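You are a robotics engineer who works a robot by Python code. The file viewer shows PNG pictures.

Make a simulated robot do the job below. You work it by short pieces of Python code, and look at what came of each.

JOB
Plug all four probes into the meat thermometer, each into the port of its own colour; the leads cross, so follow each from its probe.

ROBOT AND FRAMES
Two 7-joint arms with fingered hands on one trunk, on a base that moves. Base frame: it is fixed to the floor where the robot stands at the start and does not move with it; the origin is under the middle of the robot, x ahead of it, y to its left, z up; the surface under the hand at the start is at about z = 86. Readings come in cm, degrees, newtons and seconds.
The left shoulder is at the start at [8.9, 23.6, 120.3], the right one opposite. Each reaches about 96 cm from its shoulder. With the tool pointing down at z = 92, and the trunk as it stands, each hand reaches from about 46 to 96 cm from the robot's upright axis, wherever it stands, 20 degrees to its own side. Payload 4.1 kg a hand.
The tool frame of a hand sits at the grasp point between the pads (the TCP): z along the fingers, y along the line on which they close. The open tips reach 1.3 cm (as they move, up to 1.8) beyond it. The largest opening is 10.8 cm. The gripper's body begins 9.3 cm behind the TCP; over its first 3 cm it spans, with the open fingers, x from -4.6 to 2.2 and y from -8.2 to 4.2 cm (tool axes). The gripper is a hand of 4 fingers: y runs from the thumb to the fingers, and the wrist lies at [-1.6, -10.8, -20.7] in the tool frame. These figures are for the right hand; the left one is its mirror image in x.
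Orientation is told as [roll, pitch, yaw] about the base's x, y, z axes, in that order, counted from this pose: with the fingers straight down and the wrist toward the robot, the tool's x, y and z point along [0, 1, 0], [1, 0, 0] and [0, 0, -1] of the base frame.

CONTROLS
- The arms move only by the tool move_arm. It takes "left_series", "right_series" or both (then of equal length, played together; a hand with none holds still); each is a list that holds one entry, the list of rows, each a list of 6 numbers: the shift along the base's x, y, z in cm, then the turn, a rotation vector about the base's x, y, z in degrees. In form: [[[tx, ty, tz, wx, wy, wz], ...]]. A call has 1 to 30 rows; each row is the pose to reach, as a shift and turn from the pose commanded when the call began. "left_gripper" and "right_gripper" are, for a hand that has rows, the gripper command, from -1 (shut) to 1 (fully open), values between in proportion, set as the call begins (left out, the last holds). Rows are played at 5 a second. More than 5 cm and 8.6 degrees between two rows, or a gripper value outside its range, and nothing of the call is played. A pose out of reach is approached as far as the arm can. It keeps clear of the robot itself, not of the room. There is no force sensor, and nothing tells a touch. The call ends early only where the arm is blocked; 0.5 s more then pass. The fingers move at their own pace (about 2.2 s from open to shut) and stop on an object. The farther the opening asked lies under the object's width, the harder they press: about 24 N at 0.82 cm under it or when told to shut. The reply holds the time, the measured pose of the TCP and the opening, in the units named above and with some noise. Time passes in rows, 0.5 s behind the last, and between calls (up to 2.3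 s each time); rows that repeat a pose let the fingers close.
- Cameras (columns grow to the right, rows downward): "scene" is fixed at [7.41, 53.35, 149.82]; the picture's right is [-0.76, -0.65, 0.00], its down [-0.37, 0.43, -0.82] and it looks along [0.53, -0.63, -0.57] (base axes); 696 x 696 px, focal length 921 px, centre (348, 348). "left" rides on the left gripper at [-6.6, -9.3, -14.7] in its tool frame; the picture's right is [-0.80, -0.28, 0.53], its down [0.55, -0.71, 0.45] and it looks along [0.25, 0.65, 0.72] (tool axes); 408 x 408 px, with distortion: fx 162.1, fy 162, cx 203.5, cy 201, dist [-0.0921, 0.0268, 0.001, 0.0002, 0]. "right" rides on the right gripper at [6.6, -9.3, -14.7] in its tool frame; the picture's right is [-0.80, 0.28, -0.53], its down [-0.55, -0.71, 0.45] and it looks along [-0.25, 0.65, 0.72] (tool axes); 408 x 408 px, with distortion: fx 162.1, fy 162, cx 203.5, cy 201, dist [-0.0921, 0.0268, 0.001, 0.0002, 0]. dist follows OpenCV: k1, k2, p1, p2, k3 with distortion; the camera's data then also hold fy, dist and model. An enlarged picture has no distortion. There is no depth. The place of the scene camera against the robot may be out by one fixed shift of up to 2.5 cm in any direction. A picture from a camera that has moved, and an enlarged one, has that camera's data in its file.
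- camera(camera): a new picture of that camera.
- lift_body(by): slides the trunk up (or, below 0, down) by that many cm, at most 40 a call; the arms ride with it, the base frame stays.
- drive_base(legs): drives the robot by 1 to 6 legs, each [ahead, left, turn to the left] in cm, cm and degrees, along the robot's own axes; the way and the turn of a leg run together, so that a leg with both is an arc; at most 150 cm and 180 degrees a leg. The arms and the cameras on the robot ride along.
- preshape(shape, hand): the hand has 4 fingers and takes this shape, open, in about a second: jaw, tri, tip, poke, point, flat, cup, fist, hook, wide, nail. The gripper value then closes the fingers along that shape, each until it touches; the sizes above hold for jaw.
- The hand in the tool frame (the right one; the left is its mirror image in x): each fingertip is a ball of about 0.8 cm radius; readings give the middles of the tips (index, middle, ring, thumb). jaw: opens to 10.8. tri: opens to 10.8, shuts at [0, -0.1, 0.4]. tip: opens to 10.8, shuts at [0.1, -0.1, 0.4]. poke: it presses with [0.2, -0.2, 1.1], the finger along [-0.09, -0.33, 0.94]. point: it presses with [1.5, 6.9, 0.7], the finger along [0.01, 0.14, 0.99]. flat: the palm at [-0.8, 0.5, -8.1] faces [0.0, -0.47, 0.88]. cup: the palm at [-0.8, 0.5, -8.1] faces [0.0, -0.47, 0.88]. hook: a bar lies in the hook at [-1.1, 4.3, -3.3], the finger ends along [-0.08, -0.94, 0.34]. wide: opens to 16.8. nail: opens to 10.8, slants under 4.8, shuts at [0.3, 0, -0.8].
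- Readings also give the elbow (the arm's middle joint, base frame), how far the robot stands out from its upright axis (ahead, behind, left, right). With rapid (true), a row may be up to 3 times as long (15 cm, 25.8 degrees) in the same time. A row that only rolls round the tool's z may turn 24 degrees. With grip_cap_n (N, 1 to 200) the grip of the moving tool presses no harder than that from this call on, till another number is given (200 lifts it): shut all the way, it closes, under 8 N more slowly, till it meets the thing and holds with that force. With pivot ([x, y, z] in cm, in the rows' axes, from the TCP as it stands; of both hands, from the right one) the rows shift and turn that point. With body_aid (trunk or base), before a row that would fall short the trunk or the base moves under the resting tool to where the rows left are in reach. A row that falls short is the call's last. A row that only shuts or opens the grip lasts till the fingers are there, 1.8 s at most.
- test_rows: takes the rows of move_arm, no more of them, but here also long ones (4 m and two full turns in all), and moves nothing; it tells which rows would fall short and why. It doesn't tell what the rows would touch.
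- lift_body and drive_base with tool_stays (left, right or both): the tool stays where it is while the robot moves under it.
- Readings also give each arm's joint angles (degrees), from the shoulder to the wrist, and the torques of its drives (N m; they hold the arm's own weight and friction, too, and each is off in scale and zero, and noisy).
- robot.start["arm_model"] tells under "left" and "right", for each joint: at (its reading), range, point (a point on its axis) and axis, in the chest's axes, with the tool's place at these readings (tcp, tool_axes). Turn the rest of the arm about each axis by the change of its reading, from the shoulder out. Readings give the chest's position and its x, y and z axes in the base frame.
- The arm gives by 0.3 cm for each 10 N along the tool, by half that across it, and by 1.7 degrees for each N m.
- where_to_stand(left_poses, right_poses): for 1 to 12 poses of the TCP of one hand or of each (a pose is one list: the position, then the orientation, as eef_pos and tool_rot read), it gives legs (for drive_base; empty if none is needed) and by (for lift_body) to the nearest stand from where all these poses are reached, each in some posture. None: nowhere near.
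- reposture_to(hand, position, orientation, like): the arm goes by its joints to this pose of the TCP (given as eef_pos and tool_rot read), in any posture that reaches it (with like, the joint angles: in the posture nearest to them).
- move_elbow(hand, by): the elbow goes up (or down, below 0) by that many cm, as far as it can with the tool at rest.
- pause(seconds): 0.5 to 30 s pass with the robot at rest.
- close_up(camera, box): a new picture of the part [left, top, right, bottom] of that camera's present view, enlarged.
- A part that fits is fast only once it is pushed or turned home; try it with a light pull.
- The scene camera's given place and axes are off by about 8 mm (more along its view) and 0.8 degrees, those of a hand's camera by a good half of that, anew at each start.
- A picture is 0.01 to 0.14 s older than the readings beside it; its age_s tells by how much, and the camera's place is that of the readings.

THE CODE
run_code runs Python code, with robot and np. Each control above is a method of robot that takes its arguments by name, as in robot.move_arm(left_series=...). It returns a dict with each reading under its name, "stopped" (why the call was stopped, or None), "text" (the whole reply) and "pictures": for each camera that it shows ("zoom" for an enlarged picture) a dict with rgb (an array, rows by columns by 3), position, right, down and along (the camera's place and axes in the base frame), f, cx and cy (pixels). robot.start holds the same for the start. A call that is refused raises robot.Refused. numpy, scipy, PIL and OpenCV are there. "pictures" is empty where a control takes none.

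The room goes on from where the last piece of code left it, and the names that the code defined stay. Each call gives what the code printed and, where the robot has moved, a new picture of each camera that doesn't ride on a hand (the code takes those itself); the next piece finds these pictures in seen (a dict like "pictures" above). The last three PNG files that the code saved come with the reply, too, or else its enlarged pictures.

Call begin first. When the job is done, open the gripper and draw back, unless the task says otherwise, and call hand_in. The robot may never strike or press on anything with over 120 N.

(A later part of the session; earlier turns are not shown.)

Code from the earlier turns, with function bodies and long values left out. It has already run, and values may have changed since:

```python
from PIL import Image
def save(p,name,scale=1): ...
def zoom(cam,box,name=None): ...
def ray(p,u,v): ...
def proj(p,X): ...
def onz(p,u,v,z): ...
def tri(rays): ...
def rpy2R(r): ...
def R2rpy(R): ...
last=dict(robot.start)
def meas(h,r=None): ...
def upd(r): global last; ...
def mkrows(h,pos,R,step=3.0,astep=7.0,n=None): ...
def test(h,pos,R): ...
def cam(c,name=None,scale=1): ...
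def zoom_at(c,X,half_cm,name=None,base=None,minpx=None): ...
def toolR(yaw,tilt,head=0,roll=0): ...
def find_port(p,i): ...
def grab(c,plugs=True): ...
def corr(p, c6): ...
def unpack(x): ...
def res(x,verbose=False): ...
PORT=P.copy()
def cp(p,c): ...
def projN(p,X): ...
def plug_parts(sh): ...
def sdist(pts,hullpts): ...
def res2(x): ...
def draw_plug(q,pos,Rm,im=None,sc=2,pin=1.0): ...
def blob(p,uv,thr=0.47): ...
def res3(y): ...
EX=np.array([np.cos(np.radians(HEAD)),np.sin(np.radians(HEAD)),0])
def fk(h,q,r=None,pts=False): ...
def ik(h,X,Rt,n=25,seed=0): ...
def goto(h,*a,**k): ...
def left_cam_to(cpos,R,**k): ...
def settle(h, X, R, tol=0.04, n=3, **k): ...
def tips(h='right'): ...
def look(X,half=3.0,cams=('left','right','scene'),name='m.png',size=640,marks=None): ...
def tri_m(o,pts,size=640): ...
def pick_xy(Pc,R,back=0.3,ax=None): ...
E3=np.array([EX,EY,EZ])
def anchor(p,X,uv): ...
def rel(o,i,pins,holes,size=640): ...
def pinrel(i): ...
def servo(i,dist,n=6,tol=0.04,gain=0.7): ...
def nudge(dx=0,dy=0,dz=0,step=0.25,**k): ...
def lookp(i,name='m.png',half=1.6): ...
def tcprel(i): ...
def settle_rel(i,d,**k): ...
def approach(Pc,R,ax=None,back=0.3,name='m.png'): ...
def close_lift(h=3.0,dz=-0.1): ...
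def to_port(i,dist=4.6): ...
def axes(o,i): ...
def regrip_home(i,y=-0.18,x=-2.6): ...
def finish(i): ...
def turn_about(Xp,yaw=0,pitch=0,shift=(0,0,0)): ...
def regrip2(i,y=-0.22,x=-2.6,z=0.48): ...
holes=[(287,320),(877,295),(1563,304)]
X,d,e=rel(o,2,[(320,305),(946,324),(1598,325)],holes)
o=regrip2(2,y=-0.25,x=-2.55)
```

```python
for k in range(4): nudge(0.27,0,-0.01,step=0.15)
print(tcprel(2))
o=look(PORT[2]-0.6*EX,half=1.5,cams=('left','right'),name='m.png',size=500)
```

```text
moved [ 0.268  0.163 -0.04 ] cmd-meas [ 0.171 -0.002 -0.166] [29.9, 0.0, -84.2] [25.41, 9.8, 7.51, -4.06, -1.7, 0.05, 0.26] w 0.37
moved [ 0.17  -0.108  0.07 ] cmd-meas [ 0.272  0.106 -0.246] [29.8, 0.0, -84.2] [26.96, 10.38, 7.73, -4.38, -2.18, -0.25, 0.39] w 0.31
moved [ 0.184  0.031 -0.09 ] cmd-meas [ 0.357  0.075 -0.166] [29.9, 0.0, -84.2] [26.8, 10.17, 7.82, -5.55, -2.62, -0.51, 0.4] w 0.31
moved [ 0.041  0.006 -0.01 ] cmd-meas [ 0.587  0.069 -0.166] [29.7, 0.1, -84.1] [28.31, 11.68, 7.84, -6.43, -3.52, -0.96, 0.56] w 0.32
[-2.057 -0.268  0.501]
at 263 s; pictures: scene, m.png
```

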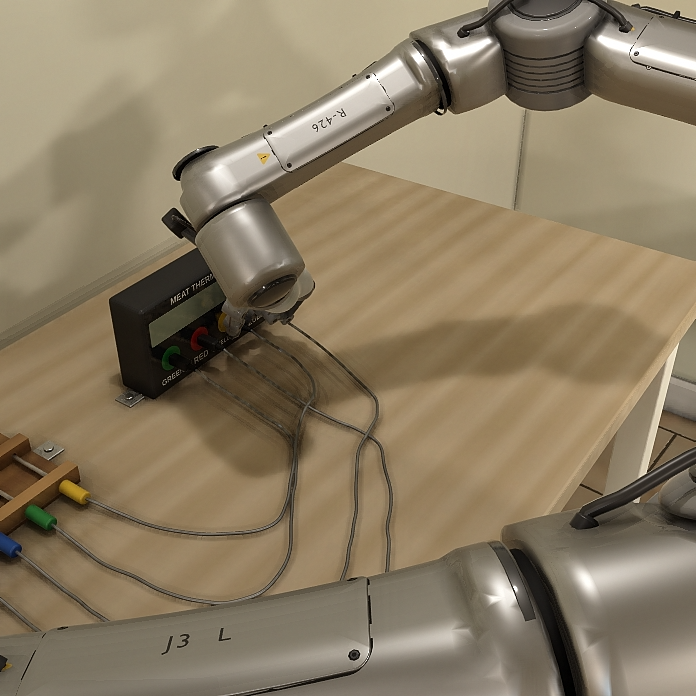

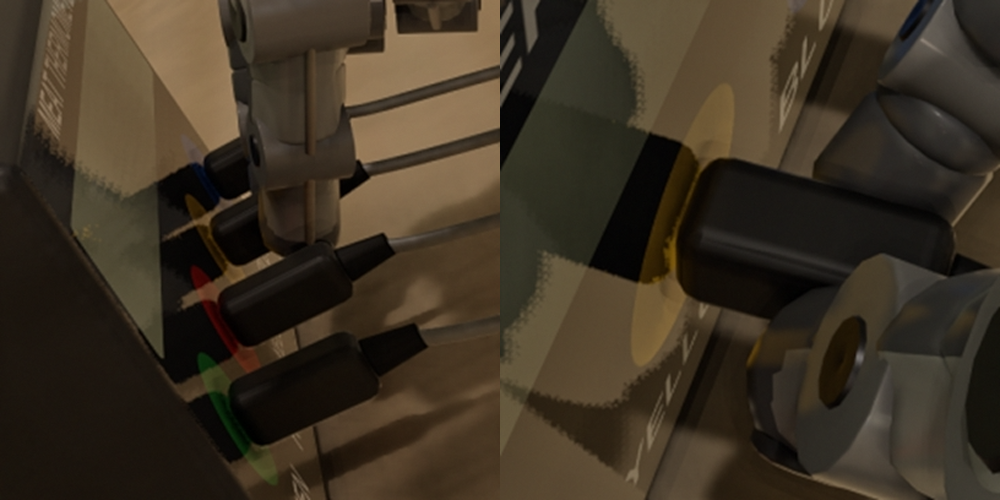

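```python
nudge(0.08,0,0)
finish(2)
goto('right',[73,-15,101],step=1.5)
b=cam('right');print(b['position'],E3@(b['position']-PORT[1]))
ims=[]
for i in range(4):
    o=look(PORT[i]-1.0*EX,half=2,cams=('right',),name='m.png',size=450);ims.append(np.array(Image.open('m.png')))
Image.fromarray(np.hstack(ims)).save('m.png')
```

```text
moved [-0.1    0.101 -0.03 ] cmd-meas [ 0.767 -0.031 -0.136] [29.6, 0.1, -84.1] [28.23, 11.52, 7.83, -7.12, -3.84, -1.14, 0.62] w 0.32
moved [0.052 0.015 0.02 ] cmd-meas [ 0.835 -0.046 -0.156] [29.6, 0.1, -84.1] [29.04, 12.59, 7.98, -8.59, -4.56, -1.56, 0.7] w 0.32
moved [-0.014  0.062  0.02 ] cmd-meas [ 0.149 -0.108 -0.176] [30.0, 0.1, -84.2] [24.95, 9.29, 7.16, -2.98, -1.08, 0.32, 0.17] w 0.32
moved [-0.257 -0.245  0.04 ] cmd-meas [ 0.125  0.137 -0.216] [30.1, 0.1, -84.3] [22.55, 8.14, 6.84, -1.33, 0.26, 1.01, -0.06] w 0.36
moved [ 0.04  -0.004  0.01 ] cmd-meas [ 0.435  0.141 -0.226] [30.0, 0.1, -84.2] [25.15, 8.52, 7.47, -3.43, -1.12, 0.35, 0.17] w 0.36
right cmd [ 73. -15. 101.] [ 30.   -0.  -84.1] meas [72.93, -15.06, 101.21] [30.0, 0.1, -84.1] w 2.29 t 272.8
[ 70.21  -6.07 117.21] [-4.876 -4.977 27.559]
at 273 s; pictures: scene, pull.png, m.png
```

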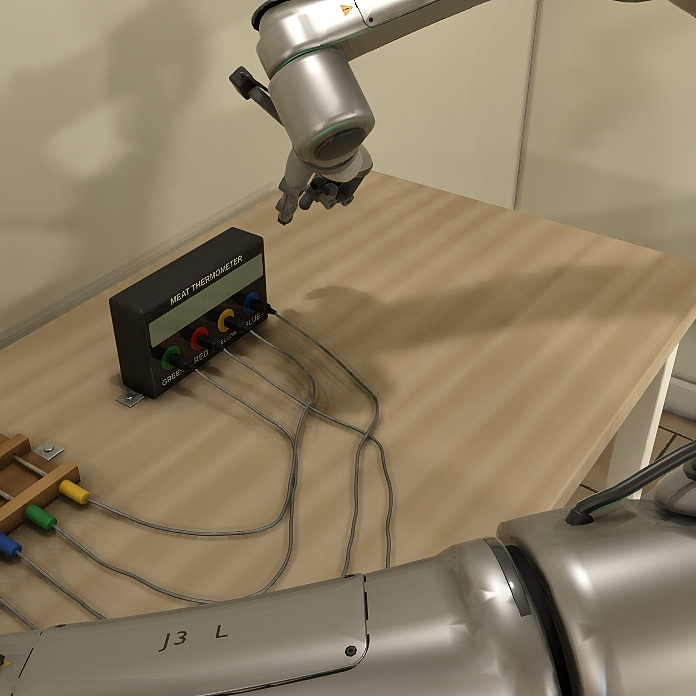

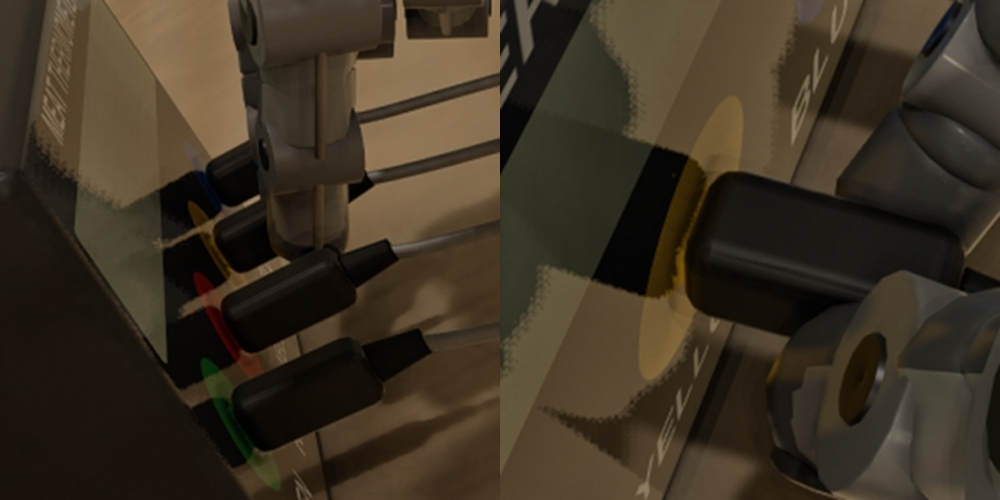

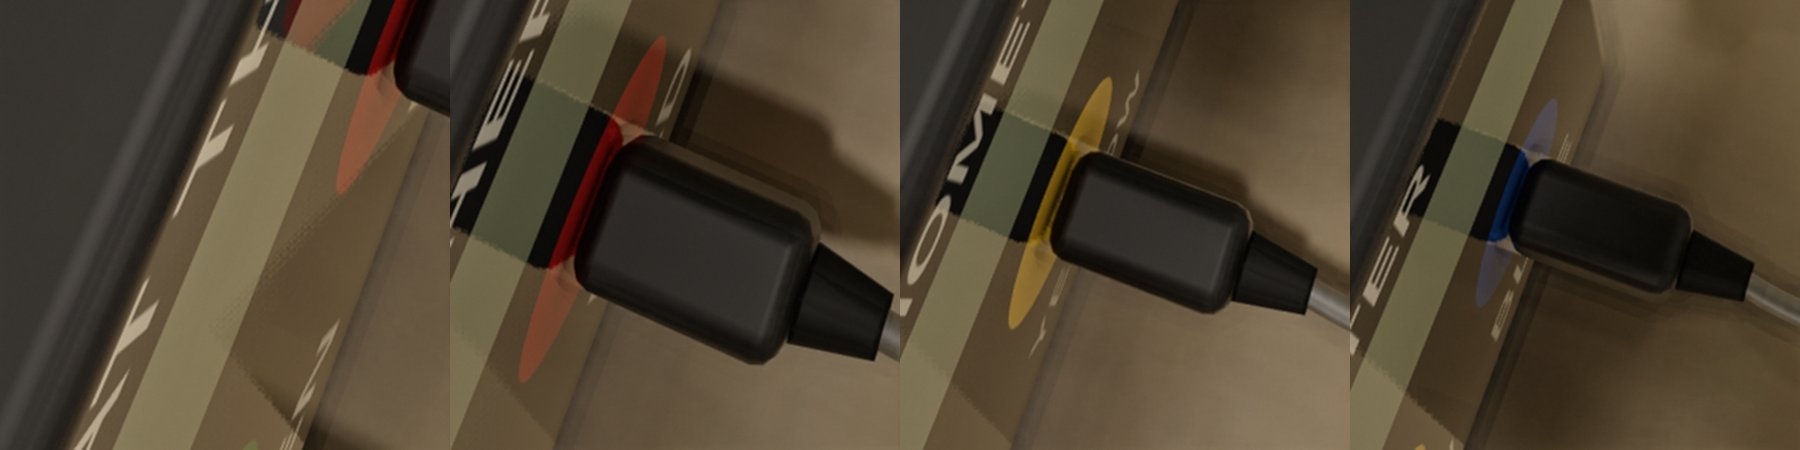

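```python
goto('right',[62,-22,108],toolR(-50,25))
goto('right',grip=1,hold=3,quiet=True)
look(PORT.mean(0)-1.5*EX,half=4,cams=('left',),name='side.png',size=700)
goto('left',[68,28,115],toolR(0,35,-60))
goto('left',[50,22,124],toolR(0,0,-20))
upd(robot.preshape(shape='jaw',hand='left'));goto('left',grip=1,hold=3,quiet=True)
print(last['left_joint angles'],last['left_gripper_width'],last['right_gripper_width'])
b=cam('left','l.png',2)
p=zoom_at('left',[56,10,86],30,base=b);save(p,'z.png',2)
```

```text
right cmd [ 62. -22. 108.] [ 19.657 -15.763 -52.748] meas [61.87, -22.2, 108.14] [20.0, -15.7, -52.5] w 2.29 t 274.4
left cmd [ 68.  28. 115.] [  0. -35. -60.] meas [67.82, 27.92, 114.83] [0.2, -35.0, -60.2] w 0.0 t 278.6
left cmd [ 50.  22. 124.] [  0.   0. -20.] meas [55.44, 23.75, 121.42] [-3.2, -9.8, -31.7] w 0.0 t 280.9
!! off by 6.269968101992223 ['left hand out of reach, approached as far as the arm can: row 6 (row 6: joint 3, 7 at its end (1 is at the shoulder); short by 1.0 cm and 3.0 degrees)']
[151.5, 86.6, -146.0, 110.8, -48.7, 31.8, 173.0] 10.53 10.46
at 283 s; pictures: scene, side.png, l.png, z.png
```

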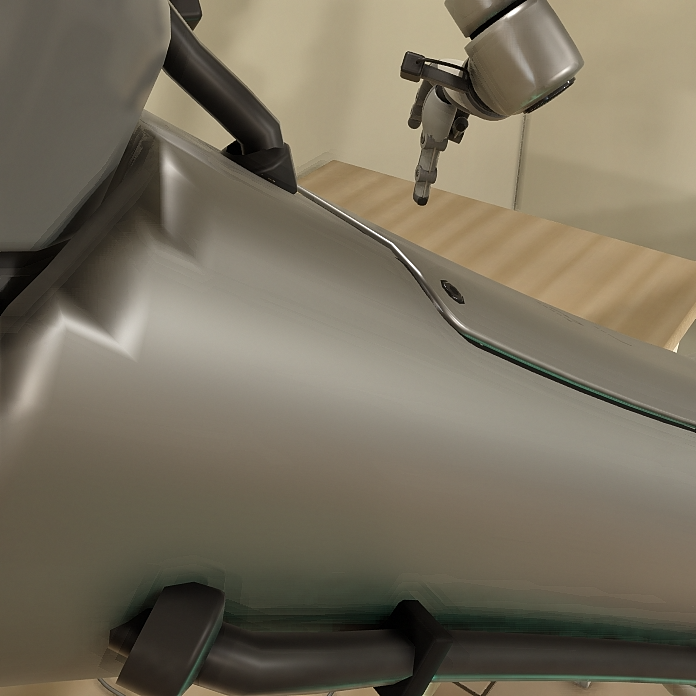

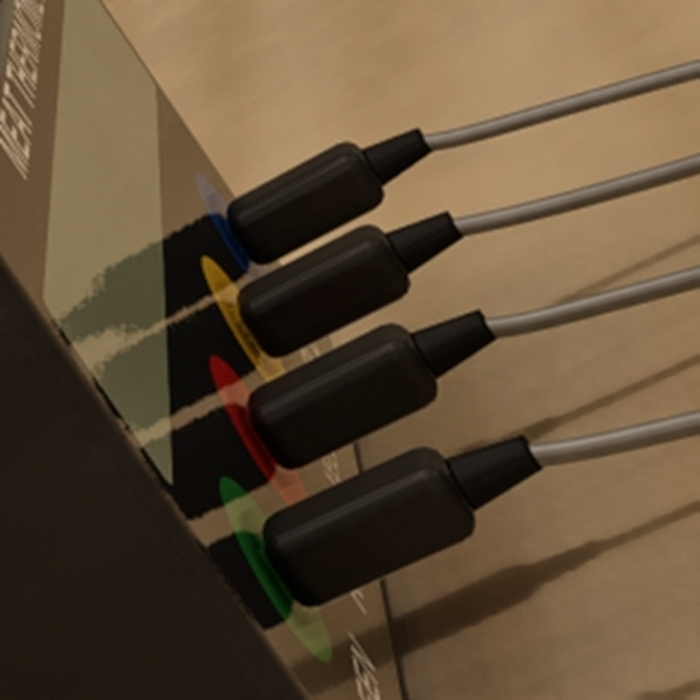

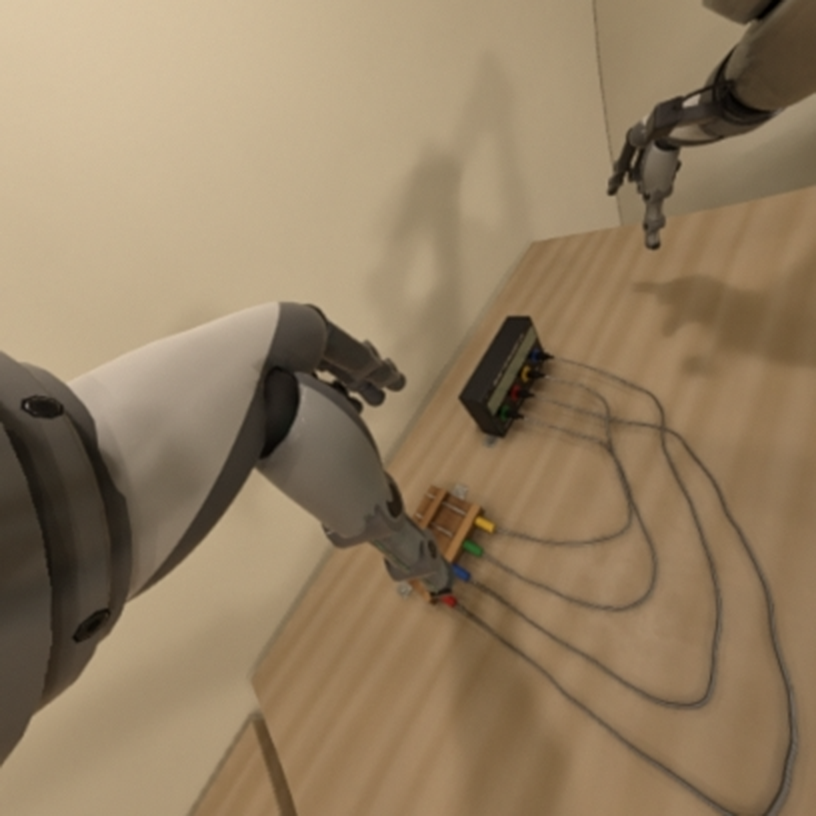

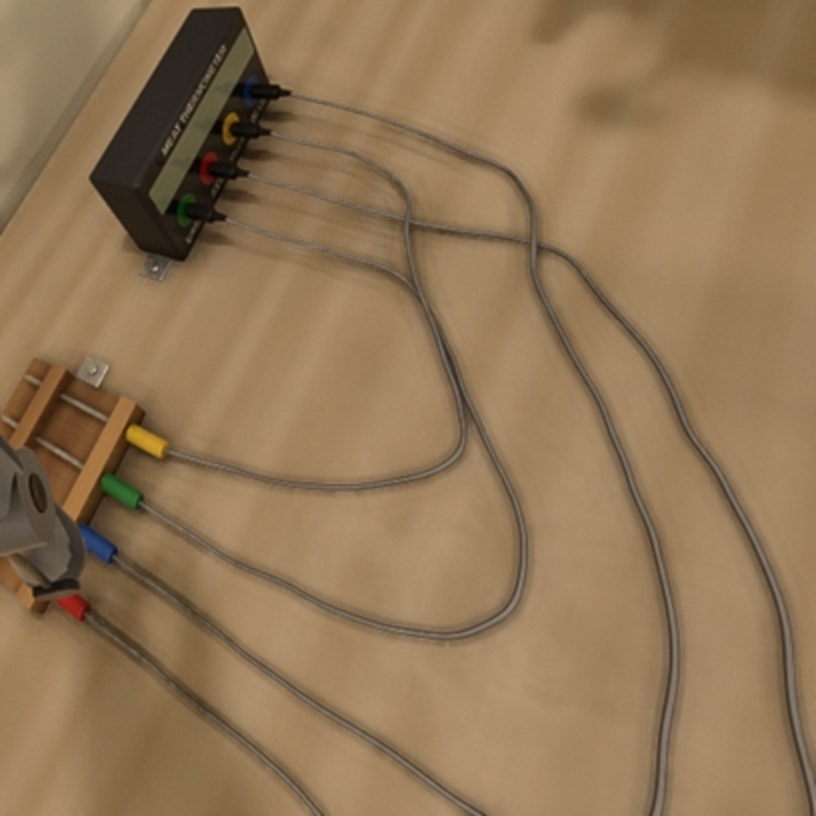

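```python
goto('left',[66,30,120],toolR(0,40,-60))
print(last['left_joint angles'],last['left_elbow'])
if last['left_elbow'][2]>128:
    r=upd(robot.move_elbow(hand='left',by=-(last['left_elbow'][2]-122)));print(r['left_joint angles'],r['left_elbow'],r['stopped'])
upd(robot.pause(seconds=3))
zoom('scene',[100,220,320,440],'z.png');
```

```text
left cmd [ 66.  30. 120.] [  0. -40. -60.] meas [65.98, 30.21, 120.01] [-0.1, -40.1, -60.3] w 10.53 t 284.5
[92.1, 90.6, -101.7, 95.6, 14.7, 40.4, 80.5] [23.33, 57.43, 130.76]
[57.6, 84.5, -53.6, 88.8, -15.0, 43.7, 104.3] [24.33, 58.95, 122.67] None
at 289 s; pictures: scene, z.png
```

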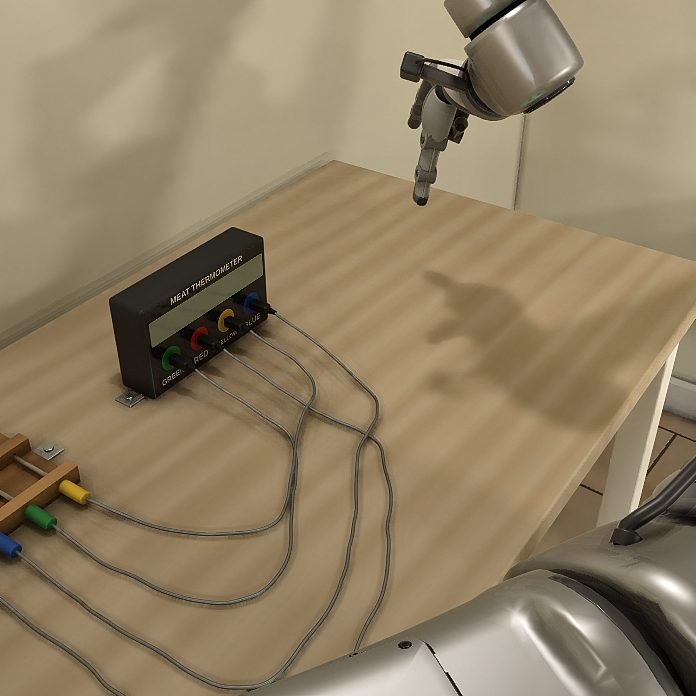

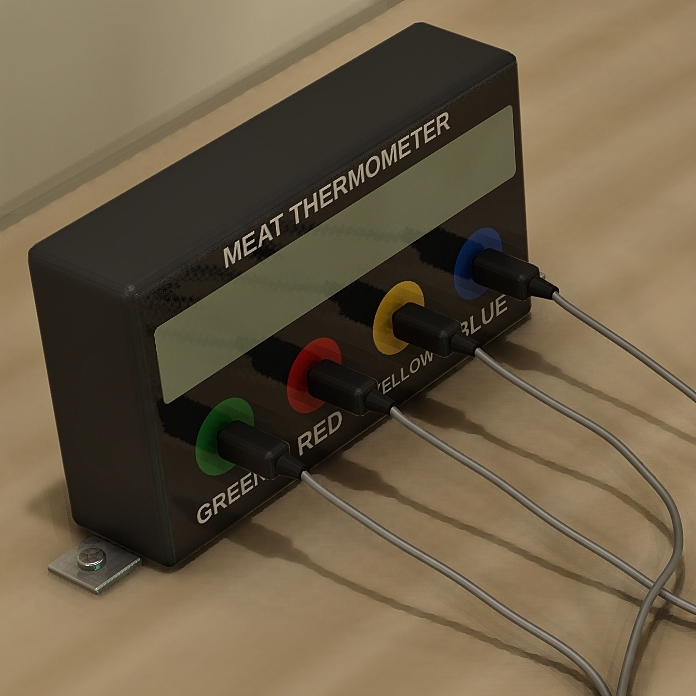

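Request:
hand_in()

```text
Handed in.
```

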